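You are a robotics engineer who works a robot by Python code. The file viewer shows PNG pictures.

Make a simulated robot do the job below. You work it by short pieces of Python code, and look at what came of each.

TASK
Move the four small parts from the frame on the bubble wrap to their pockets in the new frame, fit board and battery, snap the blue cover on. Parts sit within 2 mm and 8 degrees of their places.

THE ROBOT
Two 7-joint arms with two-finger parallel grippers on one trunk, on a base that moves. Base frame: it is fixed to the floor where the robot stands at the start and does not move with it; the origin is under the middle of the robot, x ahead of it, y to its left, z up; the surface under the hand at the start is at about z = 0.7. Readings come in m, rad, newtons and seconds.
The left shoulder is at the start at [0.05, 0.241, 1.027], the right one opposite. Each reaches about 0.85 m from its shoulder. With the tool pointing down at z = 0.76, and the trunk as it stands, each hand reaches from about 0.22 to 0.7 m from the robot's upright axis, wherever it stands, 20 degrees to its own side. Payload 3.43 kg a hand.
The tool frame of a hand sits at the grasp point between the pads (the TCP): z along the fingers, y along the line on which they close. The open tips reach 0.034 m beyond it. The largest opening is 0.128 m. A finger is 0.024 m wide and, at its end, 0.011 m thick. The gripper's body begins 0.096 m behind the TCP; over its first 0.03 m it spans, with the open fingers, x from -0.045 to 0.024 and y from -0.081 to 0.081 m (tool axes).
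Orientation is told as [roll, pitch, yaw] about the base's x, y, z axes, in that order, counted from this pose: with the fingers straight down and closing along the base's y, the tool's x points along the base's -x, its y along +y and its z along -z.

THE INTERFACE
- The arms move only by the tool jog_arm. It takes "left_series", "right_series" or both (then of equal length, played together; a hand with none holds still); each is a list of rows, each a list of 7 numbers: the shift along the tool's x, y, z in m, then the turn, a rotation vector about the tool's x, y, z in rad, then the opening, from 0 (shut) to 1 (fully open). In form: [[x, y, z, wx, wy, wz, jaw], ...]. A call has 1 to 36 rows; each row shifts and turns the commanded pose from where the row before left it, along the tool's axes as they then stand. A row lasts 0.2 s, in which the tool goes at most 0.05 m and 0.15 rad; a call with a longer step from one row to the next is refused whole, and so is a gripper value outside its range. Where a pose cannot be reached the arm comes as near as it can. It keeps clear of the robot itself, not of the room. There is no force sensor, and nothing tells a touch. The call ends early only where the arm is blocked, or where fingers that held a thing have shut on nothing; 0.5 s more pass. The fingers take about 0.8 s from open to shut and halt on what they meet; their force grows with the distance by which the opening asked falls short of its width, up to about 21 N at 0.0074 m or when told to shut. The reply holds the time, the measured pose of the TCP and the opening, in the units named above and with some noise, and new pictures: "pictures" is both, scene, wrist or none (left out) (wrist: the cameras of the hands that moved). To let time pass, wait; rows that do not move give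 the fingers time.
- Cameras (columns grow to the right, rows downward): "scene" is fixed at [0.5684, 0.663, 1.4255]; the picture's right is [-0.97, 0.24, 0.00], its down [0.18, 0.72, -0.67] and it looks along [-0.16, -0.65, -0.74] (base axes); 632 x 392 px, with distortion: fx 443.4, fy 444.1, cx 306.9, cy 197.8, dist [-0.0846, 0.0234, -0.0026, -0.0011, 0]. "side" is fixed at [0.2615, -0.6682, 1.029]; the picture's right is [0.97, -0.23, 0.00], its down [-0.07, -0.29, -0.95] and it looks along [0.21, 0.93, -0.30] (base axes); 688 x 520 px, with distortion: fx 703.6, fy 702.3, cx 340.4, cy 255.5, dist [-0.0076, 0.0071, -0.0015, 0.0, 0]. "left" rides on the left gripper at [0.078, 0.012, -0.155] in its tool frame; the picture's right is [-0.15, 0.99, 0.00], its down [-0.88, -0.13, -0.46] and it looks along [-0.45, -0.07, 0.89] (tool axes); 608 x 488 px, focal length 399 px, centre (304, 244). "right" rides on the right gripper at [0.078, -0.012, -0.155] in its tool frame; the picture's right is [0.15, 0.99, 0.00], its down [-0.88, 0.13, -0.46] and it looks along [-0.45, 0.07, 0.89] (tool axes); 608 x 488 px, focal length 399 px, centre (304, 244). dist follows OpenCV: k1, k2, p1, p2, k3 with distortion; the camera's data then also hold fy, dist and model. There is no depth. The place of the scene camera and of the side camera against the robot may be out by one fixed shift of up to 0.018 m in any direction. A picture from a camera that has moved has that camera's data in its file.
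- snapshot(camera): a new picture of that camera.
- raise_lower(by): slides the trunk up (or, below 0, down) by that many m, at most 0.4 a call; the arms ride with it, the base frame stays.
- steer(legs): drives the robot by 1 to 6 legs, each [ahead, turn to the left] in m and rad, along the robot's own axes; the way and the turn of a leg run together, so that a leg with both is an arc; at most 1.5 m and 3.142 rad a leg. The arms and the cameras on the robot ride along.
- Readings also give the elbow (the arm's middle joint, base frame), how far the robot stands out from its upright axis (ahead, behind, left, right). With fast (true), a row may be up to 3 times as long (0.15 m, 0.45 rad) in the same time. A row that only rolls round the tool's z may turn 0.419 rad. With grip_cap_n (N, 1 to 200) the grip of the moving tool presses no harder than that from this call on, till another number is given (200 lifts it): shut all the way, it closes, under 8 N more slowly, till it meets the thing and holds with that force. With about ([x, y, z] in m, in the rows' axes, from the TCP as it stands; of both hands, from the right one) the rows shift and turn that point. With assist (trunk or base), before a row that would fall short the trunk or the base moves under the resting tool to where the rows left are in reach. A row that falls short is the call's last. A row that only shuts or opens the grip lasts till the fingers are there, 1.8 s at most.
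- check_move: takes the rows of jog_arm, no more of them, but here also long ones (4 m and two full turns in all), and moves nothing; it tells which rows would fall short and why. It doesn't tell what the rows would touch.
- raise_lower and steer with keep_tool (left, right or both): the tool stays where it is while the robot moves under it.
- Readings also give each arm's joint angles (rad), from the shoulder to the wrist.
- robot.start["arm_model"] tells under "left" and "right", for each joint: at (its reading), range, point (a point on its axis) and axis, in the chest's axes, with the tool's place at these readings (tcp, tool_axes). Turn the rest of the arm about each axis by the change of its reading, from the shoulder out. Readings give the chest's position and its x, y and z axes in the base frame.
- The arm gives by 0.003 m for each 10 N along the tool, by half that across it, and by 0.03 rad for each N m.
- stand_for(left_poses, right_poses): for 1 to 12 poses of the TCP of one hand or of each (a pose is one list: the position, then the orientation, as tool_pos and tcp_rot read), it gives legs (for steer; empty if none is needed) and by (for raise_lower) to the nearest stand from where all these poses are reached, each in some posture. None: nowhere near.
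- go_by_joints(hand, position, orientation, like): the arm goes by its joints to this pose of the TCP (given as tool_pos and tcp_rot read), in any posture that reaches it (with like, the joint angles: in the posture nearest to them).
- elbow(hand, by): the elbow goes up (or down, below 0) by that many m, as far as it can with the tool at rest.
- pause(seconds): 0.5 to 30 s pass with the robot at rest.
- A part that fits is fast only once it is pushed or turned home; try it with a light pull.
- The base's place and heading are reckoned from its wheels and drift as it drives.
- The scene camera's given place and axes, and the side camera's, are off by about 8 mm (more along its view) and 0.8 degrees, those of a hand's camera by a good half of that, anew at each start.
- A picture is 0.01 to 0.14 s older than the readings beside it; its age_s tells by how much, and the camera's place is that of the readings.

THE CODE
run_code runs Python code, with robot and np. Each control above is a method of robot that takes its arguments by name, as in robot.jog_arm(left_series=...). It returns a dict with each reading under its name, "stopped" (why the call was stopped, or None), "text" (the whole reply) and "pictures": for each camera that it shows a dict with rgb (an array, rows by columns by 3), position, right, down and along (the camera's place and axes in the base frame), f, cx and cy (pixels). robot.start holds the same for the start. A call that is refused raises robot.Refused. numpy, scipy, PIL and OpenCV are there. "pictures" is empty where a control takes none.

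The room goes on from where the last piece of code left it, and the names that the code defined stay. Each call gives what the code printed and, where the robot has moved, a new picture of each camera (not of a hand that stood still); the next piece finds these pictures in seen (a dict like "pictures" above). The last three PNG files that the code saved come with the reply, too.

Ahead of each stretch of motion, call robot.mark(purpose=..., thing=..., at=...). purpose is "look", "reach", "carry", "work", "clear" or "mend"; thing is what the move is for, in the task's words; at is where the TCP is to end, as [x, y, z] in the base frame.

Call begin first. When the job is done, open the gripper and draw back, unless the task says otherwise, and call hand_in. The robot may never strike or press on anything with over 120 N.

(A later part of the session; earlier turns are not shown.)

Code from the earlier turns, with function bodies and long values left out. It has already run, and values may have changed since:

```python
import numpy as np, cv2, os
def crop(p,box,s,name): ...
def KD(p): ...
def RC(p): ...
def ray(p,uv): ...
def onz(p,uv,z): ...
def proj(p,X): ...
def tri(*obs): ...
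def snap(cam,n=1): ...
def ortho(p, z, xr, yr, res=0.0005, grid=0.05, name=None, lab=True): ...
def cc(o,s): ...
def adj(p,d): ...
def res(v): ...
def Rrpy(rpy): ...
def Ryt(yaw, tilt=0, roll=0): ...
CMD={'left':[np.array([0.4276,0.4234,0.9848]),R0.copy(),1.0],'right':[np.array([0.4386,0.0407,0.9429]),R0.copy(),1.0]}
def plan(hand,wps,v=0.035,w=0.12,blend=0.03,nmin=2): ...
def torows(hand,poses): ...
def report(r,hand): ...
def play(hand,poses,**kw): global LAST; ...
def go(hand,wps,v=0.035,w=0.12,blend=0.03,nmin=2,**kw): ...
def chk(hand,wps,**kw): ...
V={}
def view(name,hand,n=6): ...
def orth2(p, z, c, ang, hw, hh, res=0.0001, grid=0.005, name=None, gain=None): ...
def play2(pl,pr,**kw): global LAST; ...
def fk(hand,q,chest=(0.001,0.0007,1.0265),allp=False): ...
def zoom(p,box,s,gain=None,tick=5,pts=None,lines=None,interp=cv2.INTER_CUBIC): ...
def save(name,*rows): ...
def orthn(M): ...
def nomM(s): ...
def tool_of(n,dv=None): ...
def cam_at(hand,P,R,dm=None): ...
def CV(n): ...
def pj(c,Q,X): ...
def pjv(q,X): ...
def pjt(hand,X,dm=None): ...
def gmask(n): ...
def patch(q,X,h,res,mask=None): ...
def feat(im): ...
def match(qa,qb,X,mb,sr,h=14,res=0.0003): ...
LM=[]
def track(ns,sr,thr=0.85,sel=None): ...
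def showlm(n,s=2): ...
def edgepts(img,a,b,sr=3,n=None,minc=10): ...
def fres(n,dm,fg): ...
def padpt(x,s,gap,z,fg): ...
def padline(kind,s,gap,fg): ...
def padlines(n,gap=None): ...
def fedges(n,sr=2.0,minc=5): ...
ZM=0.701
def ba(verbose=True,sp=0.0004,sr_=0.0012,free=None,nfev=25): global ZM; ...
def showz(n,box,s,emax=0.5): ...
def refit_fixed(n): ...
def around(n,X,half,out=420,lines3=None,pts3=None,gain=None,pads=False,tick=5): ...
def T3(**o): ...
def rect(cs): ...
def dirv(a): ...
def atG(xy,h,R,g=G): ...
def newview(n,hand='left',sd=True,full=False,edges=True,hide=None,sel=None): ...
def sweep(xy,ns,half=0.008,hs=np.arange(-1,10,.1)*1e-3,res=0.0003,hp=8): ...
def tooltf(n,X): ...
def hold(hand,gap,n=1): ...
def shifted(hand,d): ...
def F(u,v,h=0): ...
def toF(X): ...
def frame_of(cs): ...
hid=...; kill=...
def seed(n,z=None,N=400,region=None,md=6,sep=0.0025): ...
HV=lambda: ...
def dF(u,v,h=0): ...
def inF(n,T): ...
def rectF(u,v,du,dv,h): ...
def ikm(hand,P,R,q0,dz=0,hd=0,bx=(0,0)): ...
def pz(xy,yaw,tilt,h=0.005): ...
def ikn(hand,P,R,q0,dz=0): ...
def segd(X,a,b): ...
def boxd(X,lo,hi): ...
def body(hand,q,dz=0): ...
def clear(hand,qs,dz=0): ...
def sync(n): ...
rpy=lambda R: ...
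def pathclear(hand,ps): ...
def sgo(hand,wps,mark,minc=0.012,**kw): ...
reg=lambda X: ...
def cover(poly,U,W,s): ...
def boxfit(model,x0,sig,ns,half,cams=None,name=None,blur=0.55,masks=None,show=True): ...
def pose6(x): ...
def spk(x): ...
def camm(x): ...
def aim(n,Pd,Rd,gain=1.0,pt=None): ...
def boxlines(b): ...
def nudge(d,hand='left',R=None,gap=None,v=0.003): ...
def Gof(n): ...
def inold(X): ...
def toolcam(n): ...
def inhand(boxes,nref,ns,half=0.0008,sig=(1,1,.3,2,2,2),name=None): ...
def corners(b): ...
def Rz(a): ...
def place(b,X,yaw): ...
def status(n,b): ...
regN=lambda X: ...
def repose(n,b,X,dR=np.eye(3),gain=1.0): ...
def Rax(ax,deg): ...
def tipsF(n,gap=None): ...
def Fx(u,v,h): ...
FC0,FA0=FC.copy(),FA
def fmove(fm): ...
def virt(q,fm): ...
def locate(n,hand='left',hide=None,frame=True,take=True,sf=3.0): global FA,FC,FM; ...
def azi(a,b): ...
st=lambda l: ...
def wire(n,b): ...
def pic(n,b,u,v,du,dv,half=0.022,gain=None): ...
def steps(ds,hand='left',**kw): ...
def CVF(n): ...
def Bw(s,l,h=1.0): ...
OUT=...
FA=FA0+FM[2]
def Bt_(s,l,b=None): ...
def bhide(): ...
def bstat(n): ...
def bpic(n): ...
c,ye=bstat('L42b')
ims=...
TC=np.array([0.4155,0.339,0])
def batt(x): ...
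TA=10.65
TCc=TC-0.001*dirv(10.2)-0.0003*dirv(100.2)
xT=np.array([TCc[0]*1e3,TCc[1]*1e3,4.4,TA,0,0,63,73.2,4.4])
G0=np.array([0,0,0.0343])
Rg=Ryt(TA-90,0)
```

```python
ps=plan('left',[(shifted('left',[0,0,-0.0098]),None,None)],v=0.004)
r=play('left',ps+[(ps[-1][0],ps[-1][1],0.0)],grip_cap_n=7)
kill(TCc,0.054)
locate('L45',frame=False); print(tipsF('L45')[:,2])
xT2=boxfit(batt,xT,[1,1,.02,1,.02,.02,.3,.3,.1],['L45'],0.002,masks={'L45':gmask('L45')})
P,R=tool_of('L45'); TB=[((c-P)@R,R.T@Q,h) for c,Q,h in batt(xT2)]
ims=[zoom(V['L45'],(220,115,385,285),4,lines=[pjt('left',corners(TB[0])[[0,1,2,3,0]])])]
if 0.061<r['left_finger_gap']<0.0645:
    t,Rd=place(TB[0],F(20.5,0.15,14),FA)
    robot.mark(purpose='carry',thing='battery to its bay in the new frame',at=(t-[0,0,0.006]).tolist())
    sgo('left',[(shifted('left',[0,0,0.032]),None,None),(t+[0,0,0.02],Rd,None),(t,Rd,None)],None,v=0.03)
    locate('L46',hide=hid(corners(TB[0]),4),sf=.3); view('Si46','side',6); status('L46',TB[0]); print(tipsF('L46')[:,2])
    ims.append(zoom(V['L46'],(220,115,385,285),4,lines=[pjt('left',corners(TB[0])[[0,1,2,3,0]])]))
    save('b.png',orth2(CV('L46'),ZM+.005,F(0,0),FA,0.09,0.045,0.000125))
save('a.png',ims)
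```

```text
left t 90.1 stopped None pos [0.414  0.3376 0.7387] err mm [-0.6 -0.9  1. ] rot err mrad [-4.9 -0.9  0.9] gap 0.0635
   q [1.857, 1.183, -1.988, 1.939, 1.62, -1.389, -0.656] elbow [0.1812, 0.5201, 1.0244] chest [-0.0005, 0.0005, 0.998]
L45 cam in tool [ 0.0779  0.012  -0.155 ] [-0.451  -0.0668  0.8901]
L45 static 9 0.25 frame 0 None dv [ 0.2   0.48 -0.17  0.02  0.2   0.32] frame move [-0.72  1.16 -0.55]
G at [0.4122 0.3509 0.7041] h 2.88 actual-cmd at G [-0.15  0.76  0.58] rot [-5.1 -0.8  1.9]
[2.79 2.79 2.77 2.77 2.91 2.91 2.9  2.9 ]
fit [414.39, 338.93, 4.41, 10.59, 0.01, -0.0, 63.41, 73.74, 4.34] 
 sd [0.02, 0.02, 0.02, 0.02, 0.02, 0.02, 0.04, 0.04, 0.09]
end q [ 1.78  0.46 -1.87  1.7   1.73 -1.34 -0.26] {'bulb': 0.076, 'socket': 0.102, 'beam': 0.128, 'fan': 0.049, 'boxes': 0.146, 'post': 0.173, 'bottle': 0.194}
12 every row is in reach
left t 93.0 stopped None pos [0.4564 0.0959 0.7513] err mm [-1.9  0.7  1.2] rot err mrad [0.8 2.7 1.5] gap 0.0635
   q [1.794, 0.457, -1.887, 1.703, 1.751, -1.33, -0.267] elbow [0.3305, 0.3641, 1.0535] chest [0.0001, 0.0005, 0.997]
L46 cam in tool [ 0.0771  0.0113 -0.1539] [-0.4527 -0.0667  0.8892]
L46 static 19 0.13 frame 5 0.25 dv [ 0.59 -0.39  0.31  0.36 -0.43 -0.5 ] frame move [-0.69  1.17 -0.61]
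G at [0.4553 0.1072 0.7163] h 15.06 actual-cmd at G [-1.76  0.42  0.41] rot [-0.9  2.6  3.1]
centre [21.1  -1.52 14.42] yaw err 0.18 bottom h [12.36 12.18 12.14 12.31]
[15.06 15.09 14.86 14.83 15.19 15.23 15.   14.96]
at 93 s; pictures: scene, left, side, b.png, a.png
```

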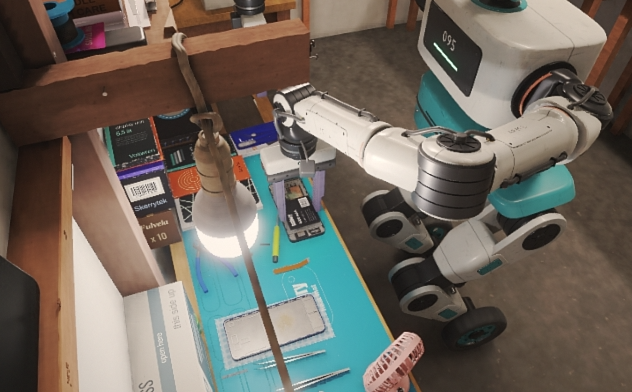

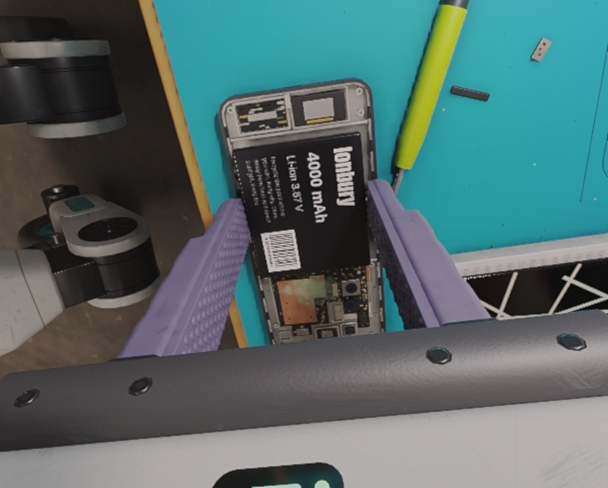

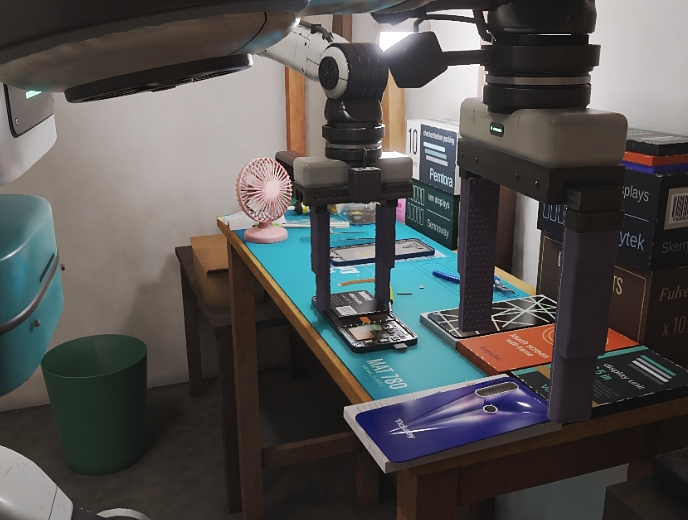

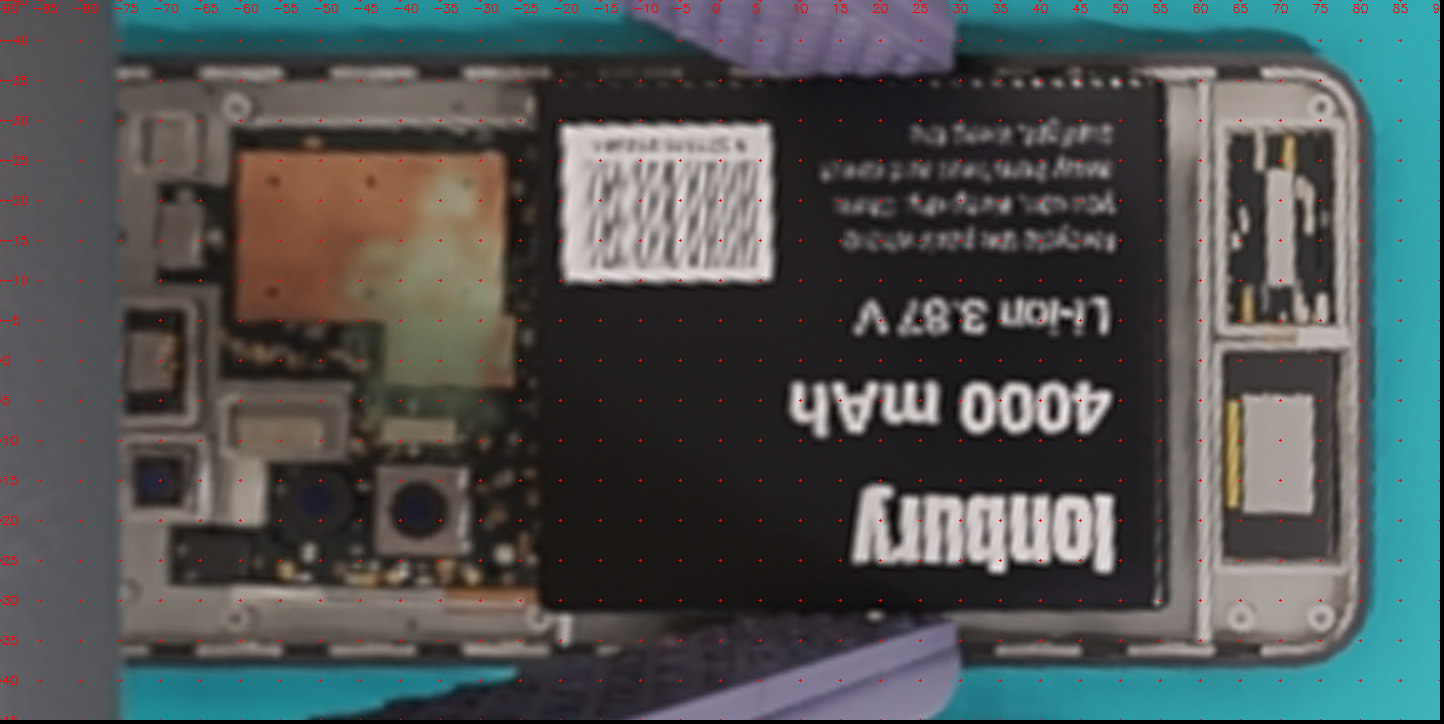

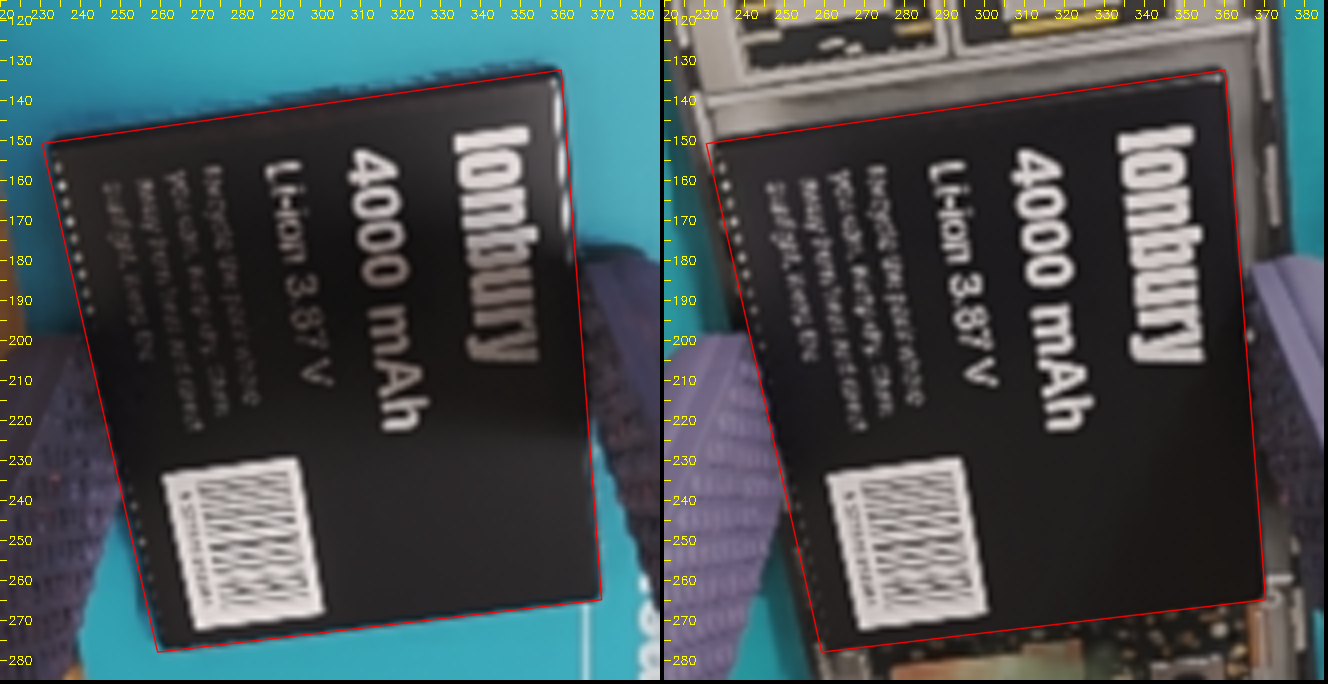

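```python
steps([dF(0.15,0.7,-1.8),dF(0.3,1.35,-4.0),dF(0.3,1.35,-5.8)])
locate('L47',hide=hid(corners(TB[0]),4),sf=.1); c=status('L47',TB[0]); print(tipsF('L47')[:,2])
if abs(c[:2]-[20.5,0.15]).max()<0.6:
    robot.mark(purpose='clear',thing='battery',at=CMD['left'][0].tolist())
    play('left',hold('left',0.071))
    locate('L48',hide=hid(corners(TB[0]),6),sf=.3); view('Si48','side',8)
    x=boxfit(batt,np.r_[Fx(20.5,.15,7.4),FA,0,0,xT2[6:]],[1,1,.02,1,.02,.02,.02,.02,.02],['L48'],0.001,masks={'L48':gmask('L48')|(1-gmask('L48'))}); print(toF(pose6(x)[0]),x[3]-FA)
    save('b.png',orth2(CV('L48'),ZM+.007,F(0,0),FA,0.09,0.045,0.000125))
```

```text
left t 94.0 stopped None pos [0.4584 0.0952 0.7446] err mm [-1.3 -0.5  0.3] rot err mrad [0.8 2.7 1.5] gap 0.0635
   q [1.782, 0.456, -1.892, 1.695, 1.74, -1.321, -0.272] elbow [0.3322, 0.3602, 1.051] chest [0.0001, 0.0005, 0.997]
L47 cam in tool [ 0.0771  0.0124 -0.1549] [-0.4531 -0.0656  0.8891]
L47 static 17 0.22 frame 6 0.39 dv [-0.7   0.81 -0.03  0.44  0.31  0.16] frame move [-0.71  1.19 -0.56]
G at [0.4573 0.1079 0.7102] h 9.04 actual-cmd at G [-1.03  0.62  0.19] rot [-1.1  1.9  3.5]
centre [21.52  0.58  8.4 ] yaw err 0.2 bottom h [6.32 6.2  6.13 6.26]
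[9.01 9.04 8.86 8.83 9.16 9.18 9.   8.98]
at 94 s; pictures: scene, left, side
```

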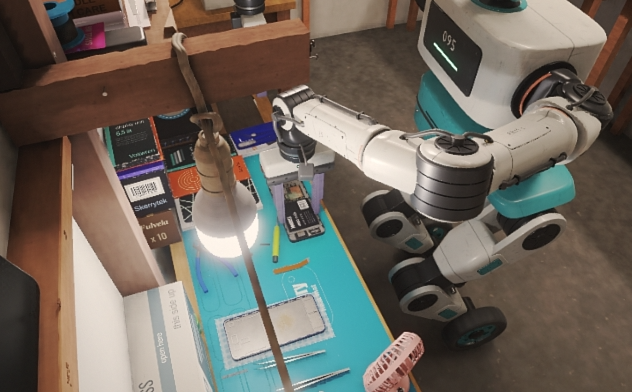

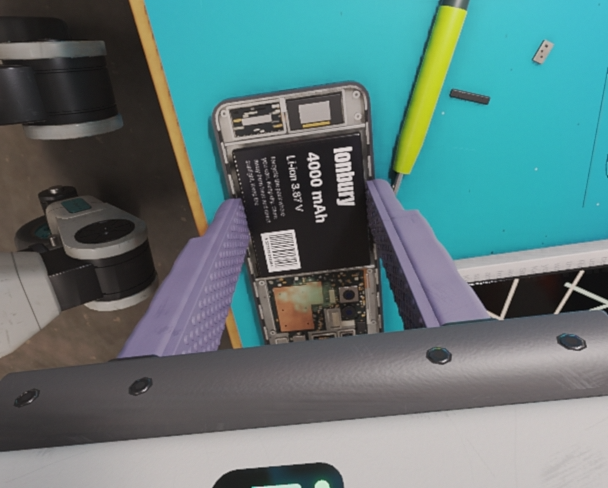

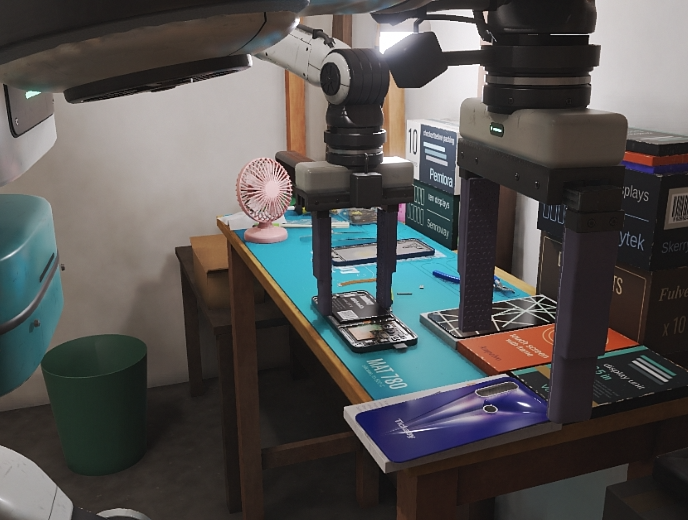

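```python
steps([dF(-1.05,-0.43,0.1)]*2)
locate('L47b',hide=hid(corners(TB[0]),4),sf=.1); c=status('L47b',TB[0]); print(tipsF('L47b')[:,2])
if abs(c[:2]-[20.5,0.15]).max()<0.65:
    robot.mark(purpose='clear',thing='battery',at=CMD['left'][0].tolist())
    play('left',hold('left',0.071))
    locate('L48',hide=hid(corners(TB[0]),6),sf=.3); view('Si48','side',8)
    x=boxfit(batt,np.r_[Fx(20.5,.15,7.4),FA,0,0,xT2[6:]],[1,1,.02,1,.02,.02,.02,.02,.02],['L48'],0.001); print(toF(pose6(x)[0]),x[3]-FA)
    save('b.png',orth2(CV('L48'),ZM+.007,F(0,0),FA,0.09,0.045,0.000125))
    save('a.png',around('Si48',F(0,0,5),0.075,1100,lines3=[rectF(20.5,.15,73.5,63.2,7.4)]))
```

```text
left t 94.7 stopped None pos [0.4582 0.0934 0.7445] err mm [-1.1 -1.2  0.1] rot err mrad [1.  0.7 1.5] gap 0.0635
   q [1.782, 0.45, -1.89, 1.693, 1.74, -1.321, -0.267] elbow [0.3321, 0.3626, 1.0519] chest [0.0001, 0.0005, 0.997]
L47b cam in tool [ 0.0782  0.0121 -0.1558] [-0.4498 -0.0681  0.8906]
L47b static 18 0.22 frame 6 0.17 dv [ 0.07 -0.36 -0.46 -0.71  0.28  1.79] frame move [-0.77  1.18 -0.56]
G at [0.457  0.1065 0.7104] h 9.16 actual-cmd at G [-1.05  0.37  0.21] rot [1.2 2.1 3. ]
centre [20.23  0.1   8.5 ] yaw err 0.17 bottom h [6.33 6.21 6.31 6.44]
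[9.13 9.16 8.99 8.96 9.22 9.25 9.07 9.05]
left t 95.5 stopped None pos [0.4581 0.0933 0.7445] err mm [-1.2 -1.3  0.1] rot err mrad [1.  0.7 1.5] gap 0.0709
   q [1.782, 0.45, -1.89, 1.695, 1.74, -1.321, -0.267] elbow [0.3321, 0.3626, 1.0519] chest [0.0001, 0.0005, 0.997]
L48 cam in tool [ 0.0781  0.0121 -0.1558] [-0.4497 -0.068   0.8906]
L48 static 14 0.3 frame 7 0.29 dv [ 0.02 -0.46 -0.45 -0.49  0.21  1.4 ] frame move [-0.74  1.33 -0.65]
G at [0.4569 0.1062 0.7104] h 9.16 actual-cmd at G [-1.15  0.09  0.21] rot [1.5 1.8 2.5]
fit [458.27, 94.81, 7.41, 6.65, 0.0, -0.01, 63.42, 73.76, 4.34] 
 sd [0.02, 0.02, 0.02, 0.04, 0.02, 0.02, 0.02, 0.02, 0.02]
[[20.6   0.16  7.41]] 0.5001924202303094
at 96 s; pictures: scene, left, side, b.png, a.png
```

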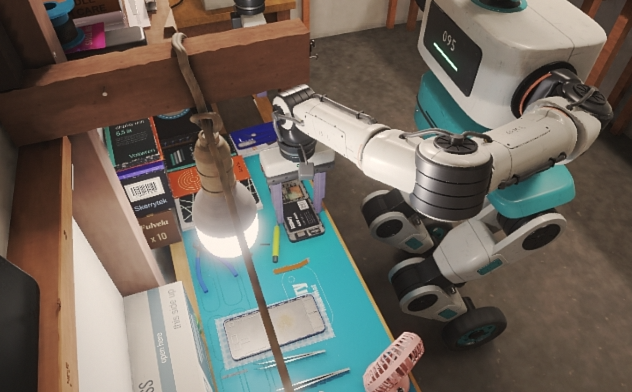

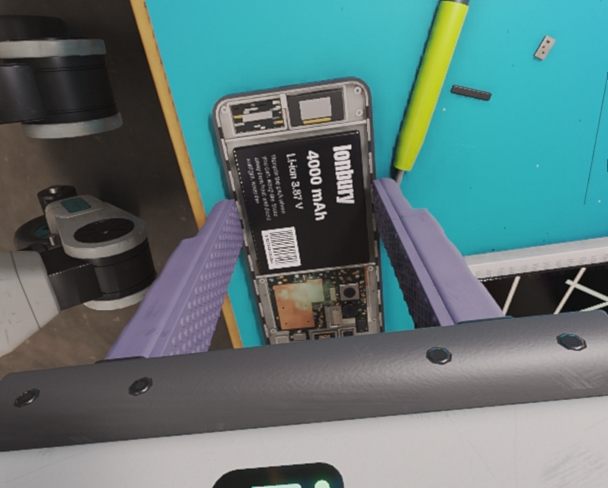

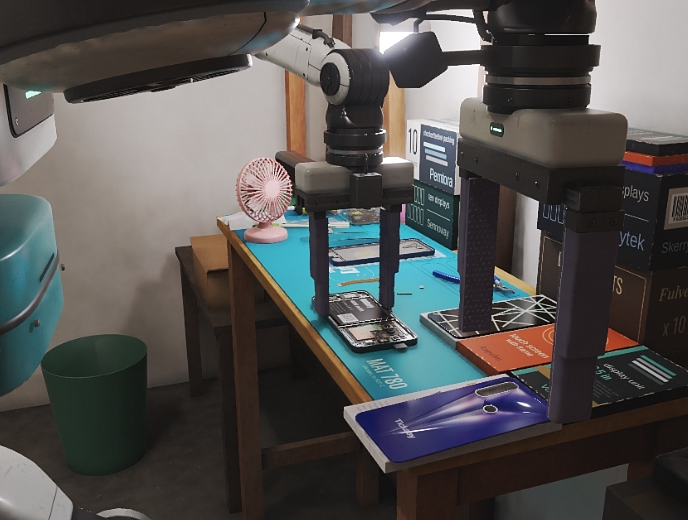

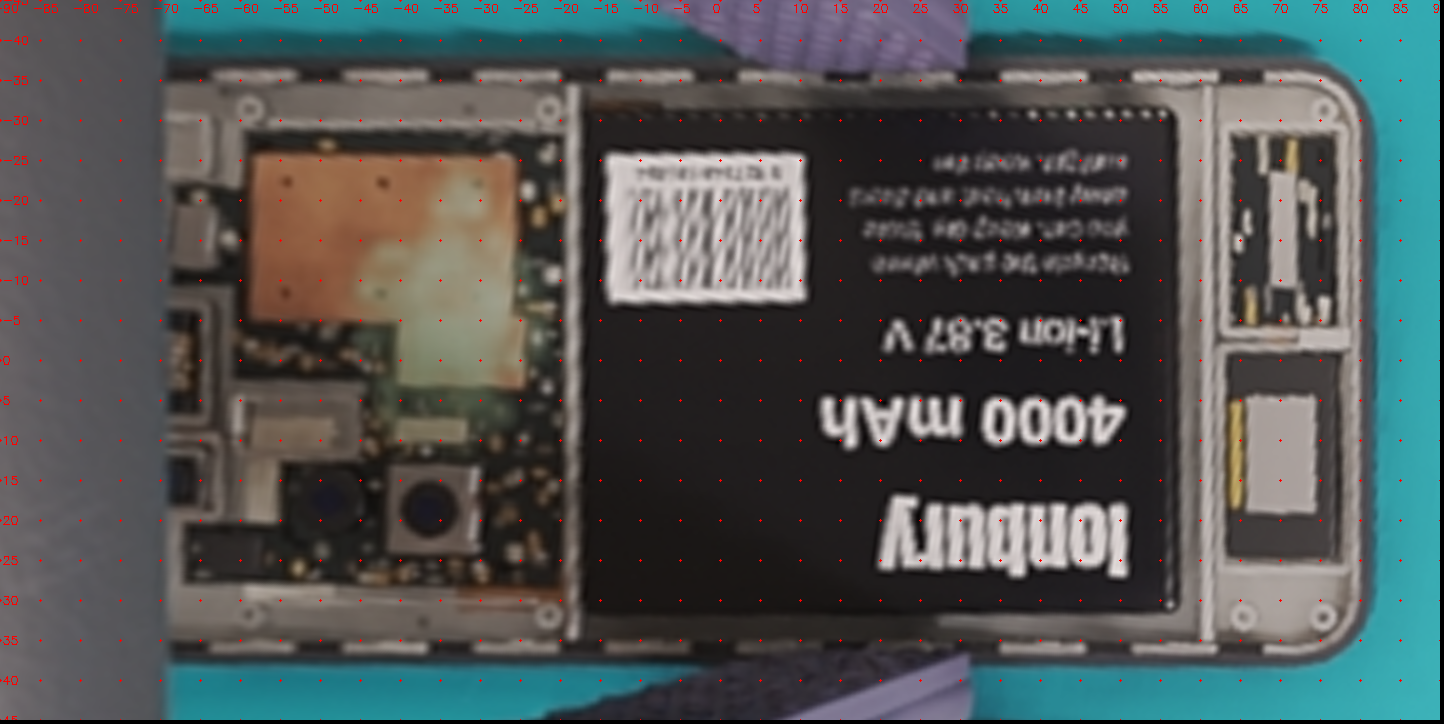

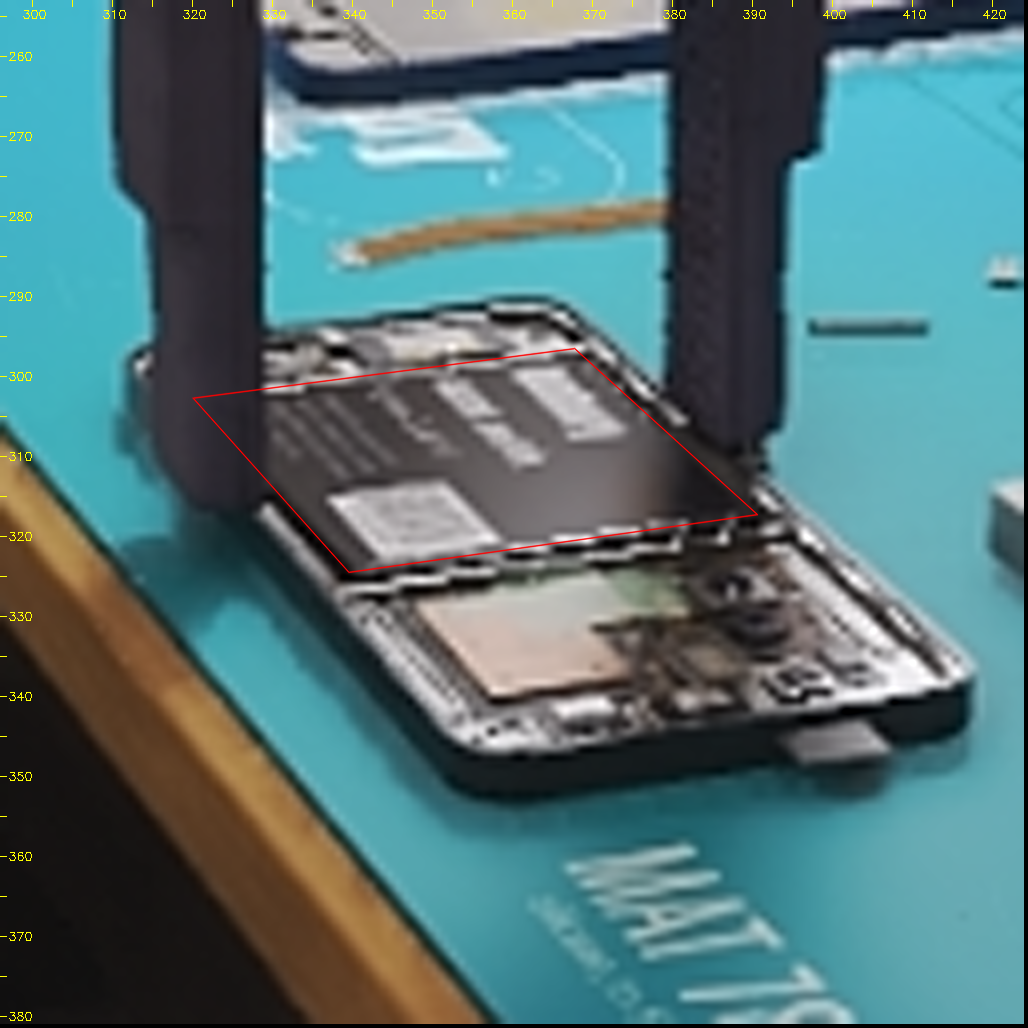

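```python
locate('R3','right',frame=False)
Xc=np.array([0.47,-0.18,0.716])
save('a.png',[zoom(V['R3'],(360,45,540,290),4),zoom(V['R0'],(5,35,150,230),5)])
save('b.png',zoom(V['Si0'],(335,360,575,480),5),[zoom(V['R1'],(0,20,70,230),3),zoom(V['Sc0'],(220,105,315,170),9)])
```

```text
R3 cam in tool [ 0.077  -0.0114 -0.1558] [-0.4512  0.0677  0.8898]
R3 static 53 0.09 frame 0 None dv [ 0.8  -0.04 -0.79 -1.37 -0.36  0.41] frame move [-0.72  1.16 -0.55]
G at [ 0.468  -0.269   0.8055] h 104.26 actual-cmd at G [-0.16  0.97 -0.34] rot [-0.5 -0.9 -1.2]
at 96 s; pictures: a.png, b.png
```

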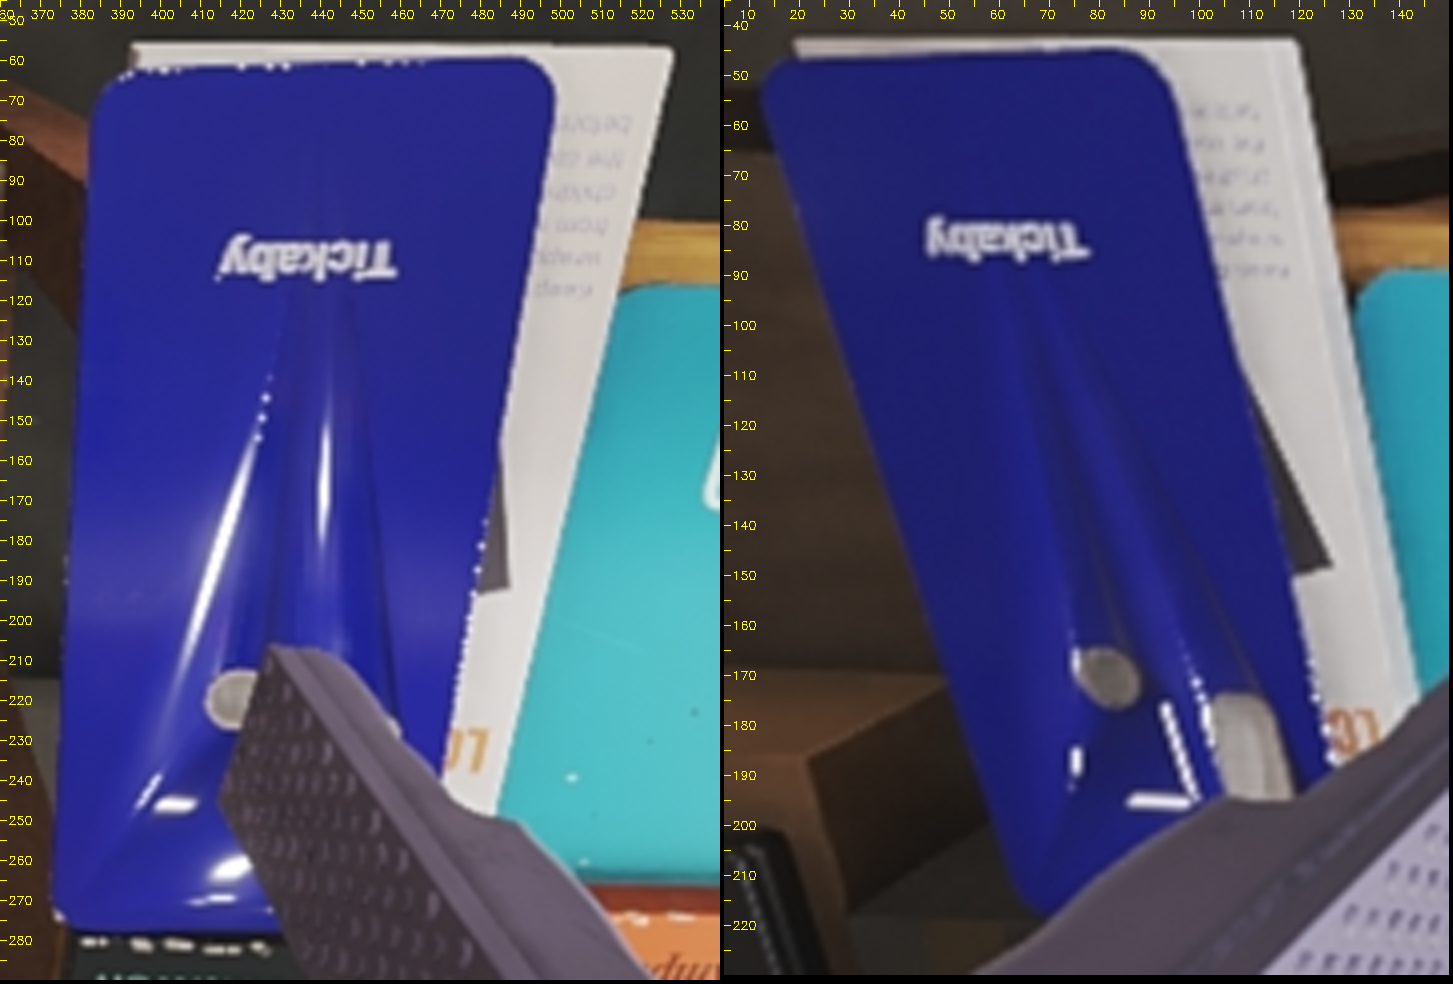

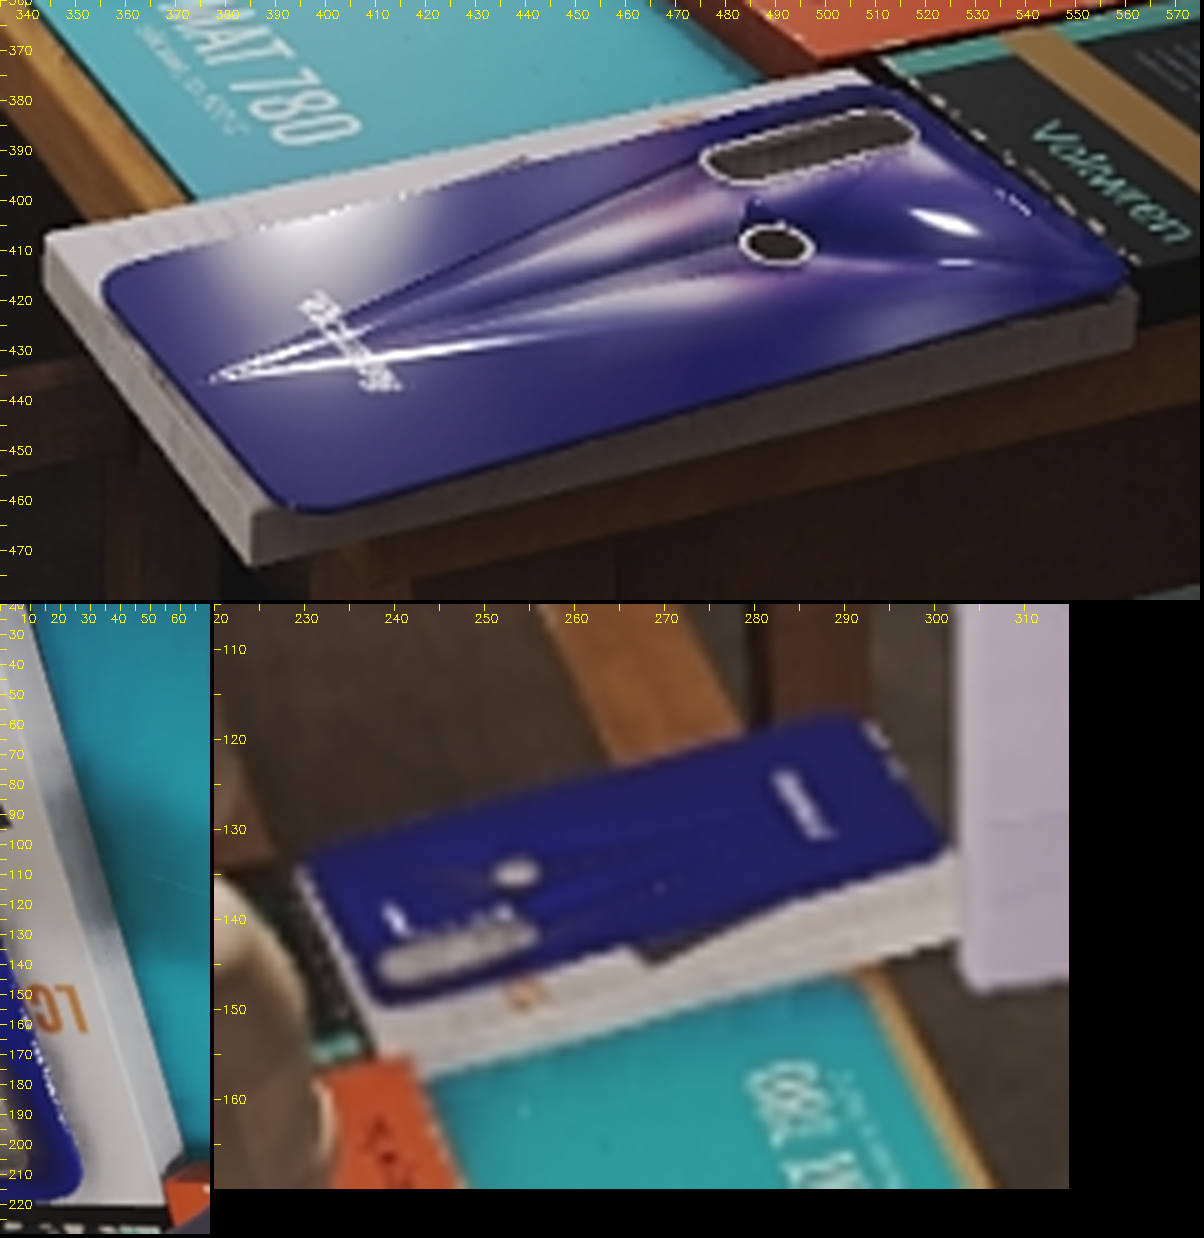

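```python
view('Sc9','scene',8); view('Si9','side',8); view('R4','right',8)
save('a.png',[cv2.resize(V['Sc9']['rgb'],None,fx=2,fy=2,interpolation=cv2.INTER_CUBIC)])
save('b.png',[cv2.resize(V['Si9']['rgb'],None,fx=2,fy=2,interpolation=cv2.INTER_CUBIC)])
save('c.png',[cv2.resize(V['R4']['rgb'],None,fx=2,fy=2,interpolation=cv2.INTER_CUBIC)])
```

```text
R4 cam in tool [ 0.077  -0.0114 -0.1558] [-0.4512  0.0677  0.8898]
at 96 s; pictures: a.png, b.png, c.png
```

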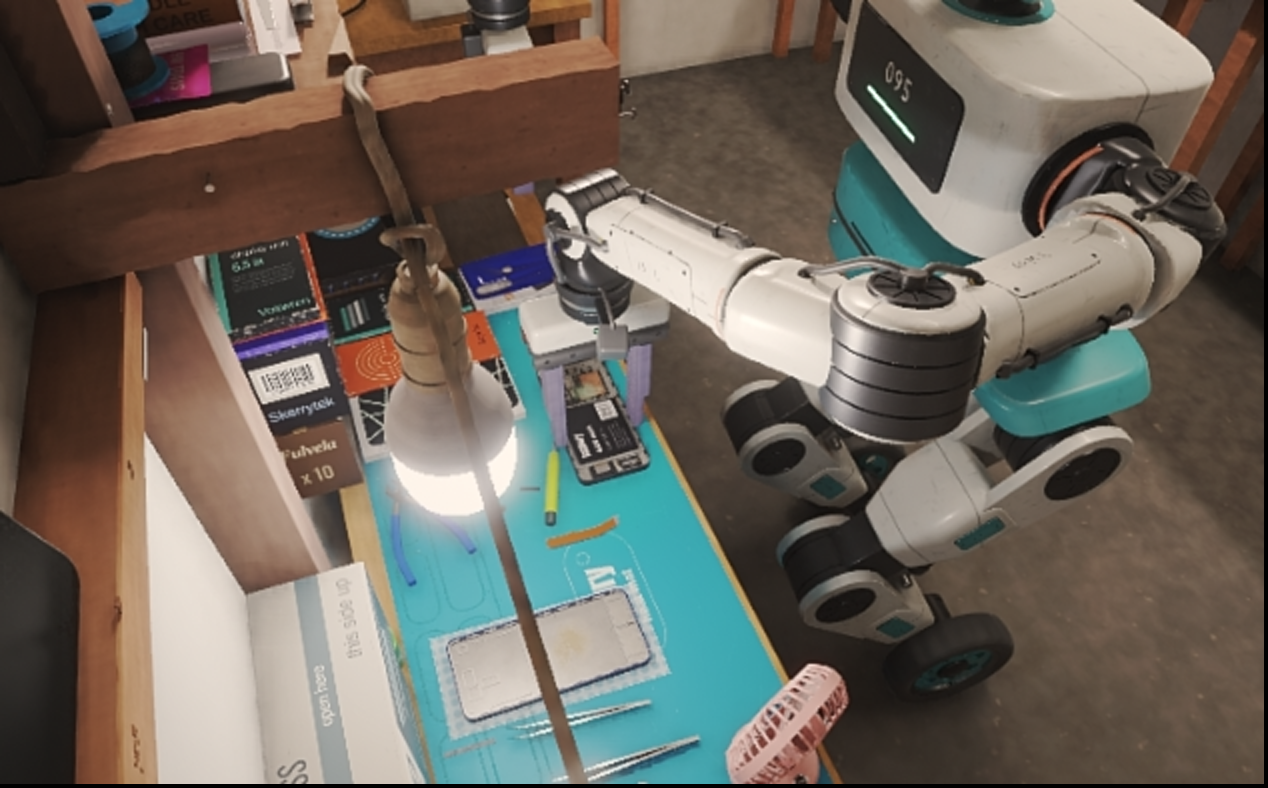

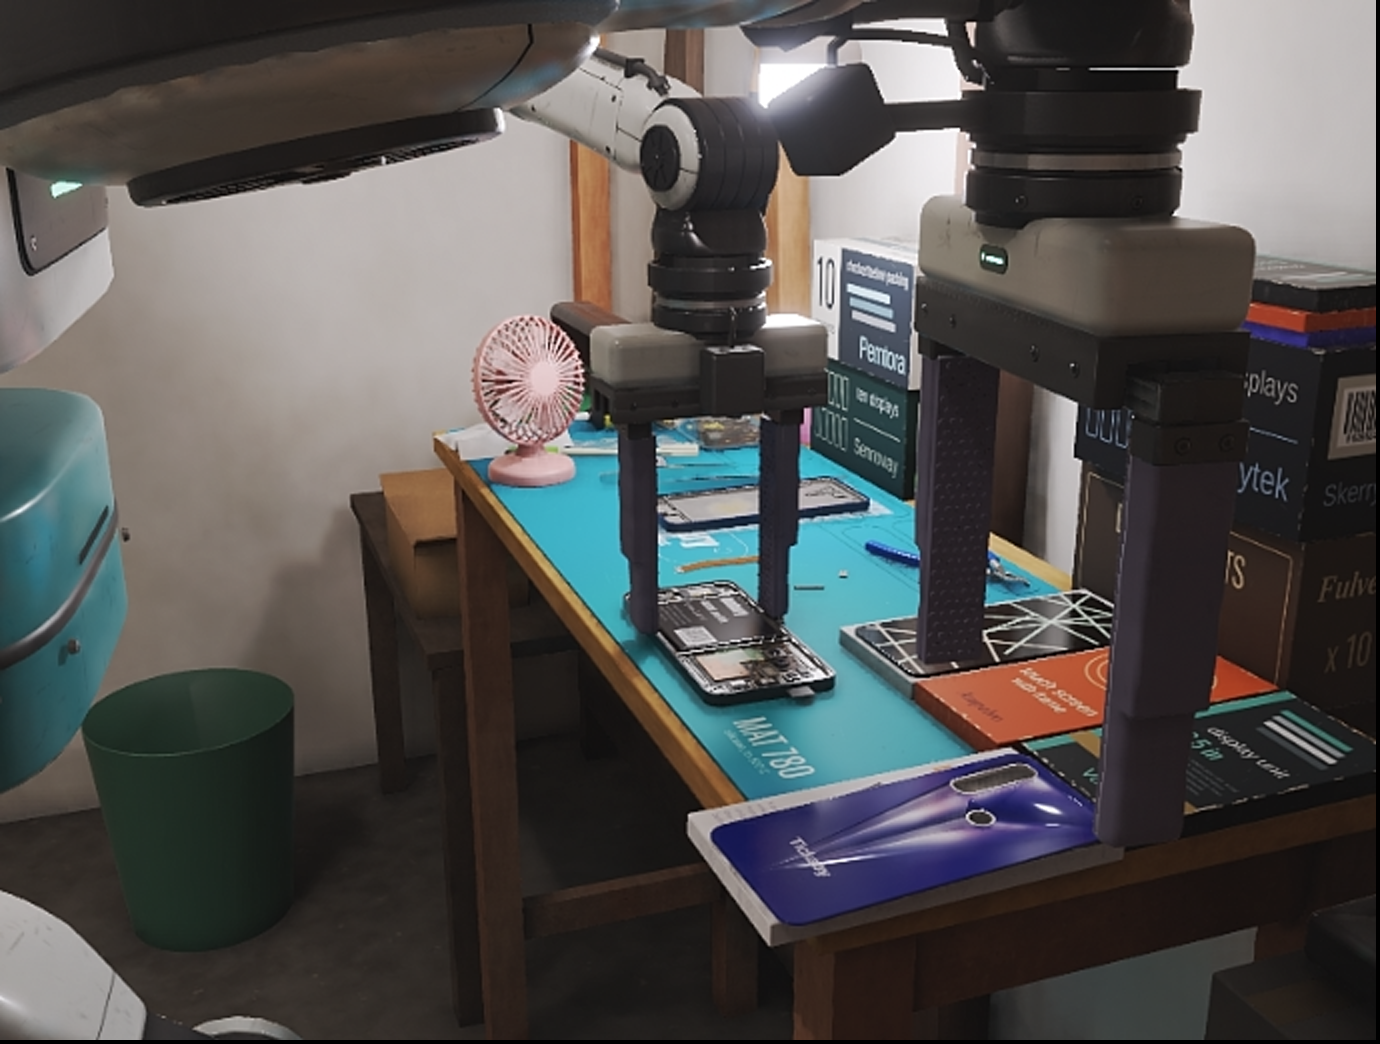

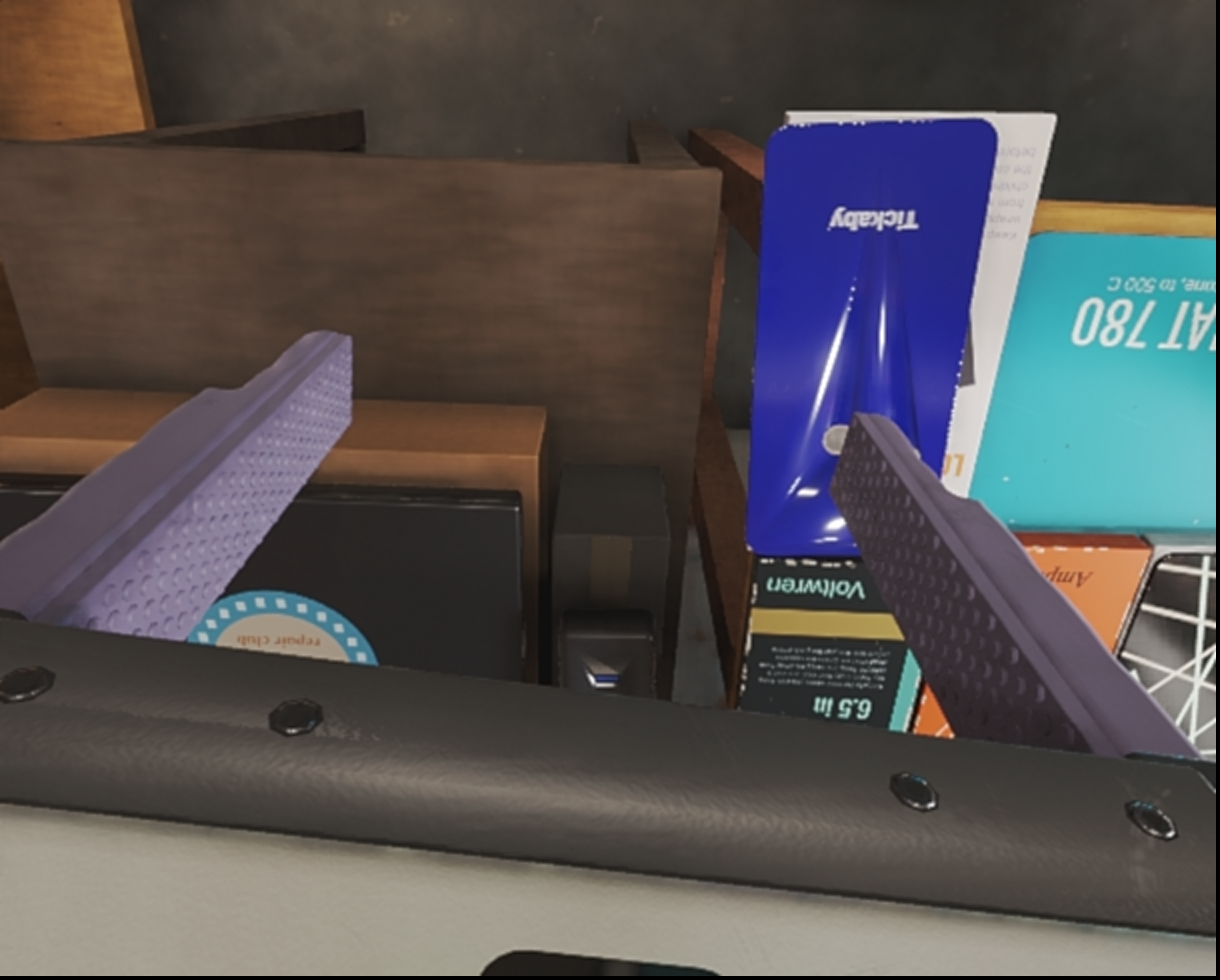

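```python
V['Si50']=V['Si9']; V['Sc50']=V['Sc9']
save('a.png',[zoom(V['Si50'],(335,365,575,480),6,tick=10)],[zoom(V['Si50'],(335,400,455,480),12,tick=5)])
save('b.png',[zoom(V['R4'],(360,45,540,290),4,tick=10),zoom(V['R0'],(0,20,200,265),4,tick=10)])
save('c.png',[V['R2']['rgb'],V['R1']['rgb']],[zoom(V['Si50'],(330,310,430,360),6),zoom(V['Si0'],(330,310,430,360),6)])
```

```text
at 96 s; pictures: a.png, b.png, c.png
```

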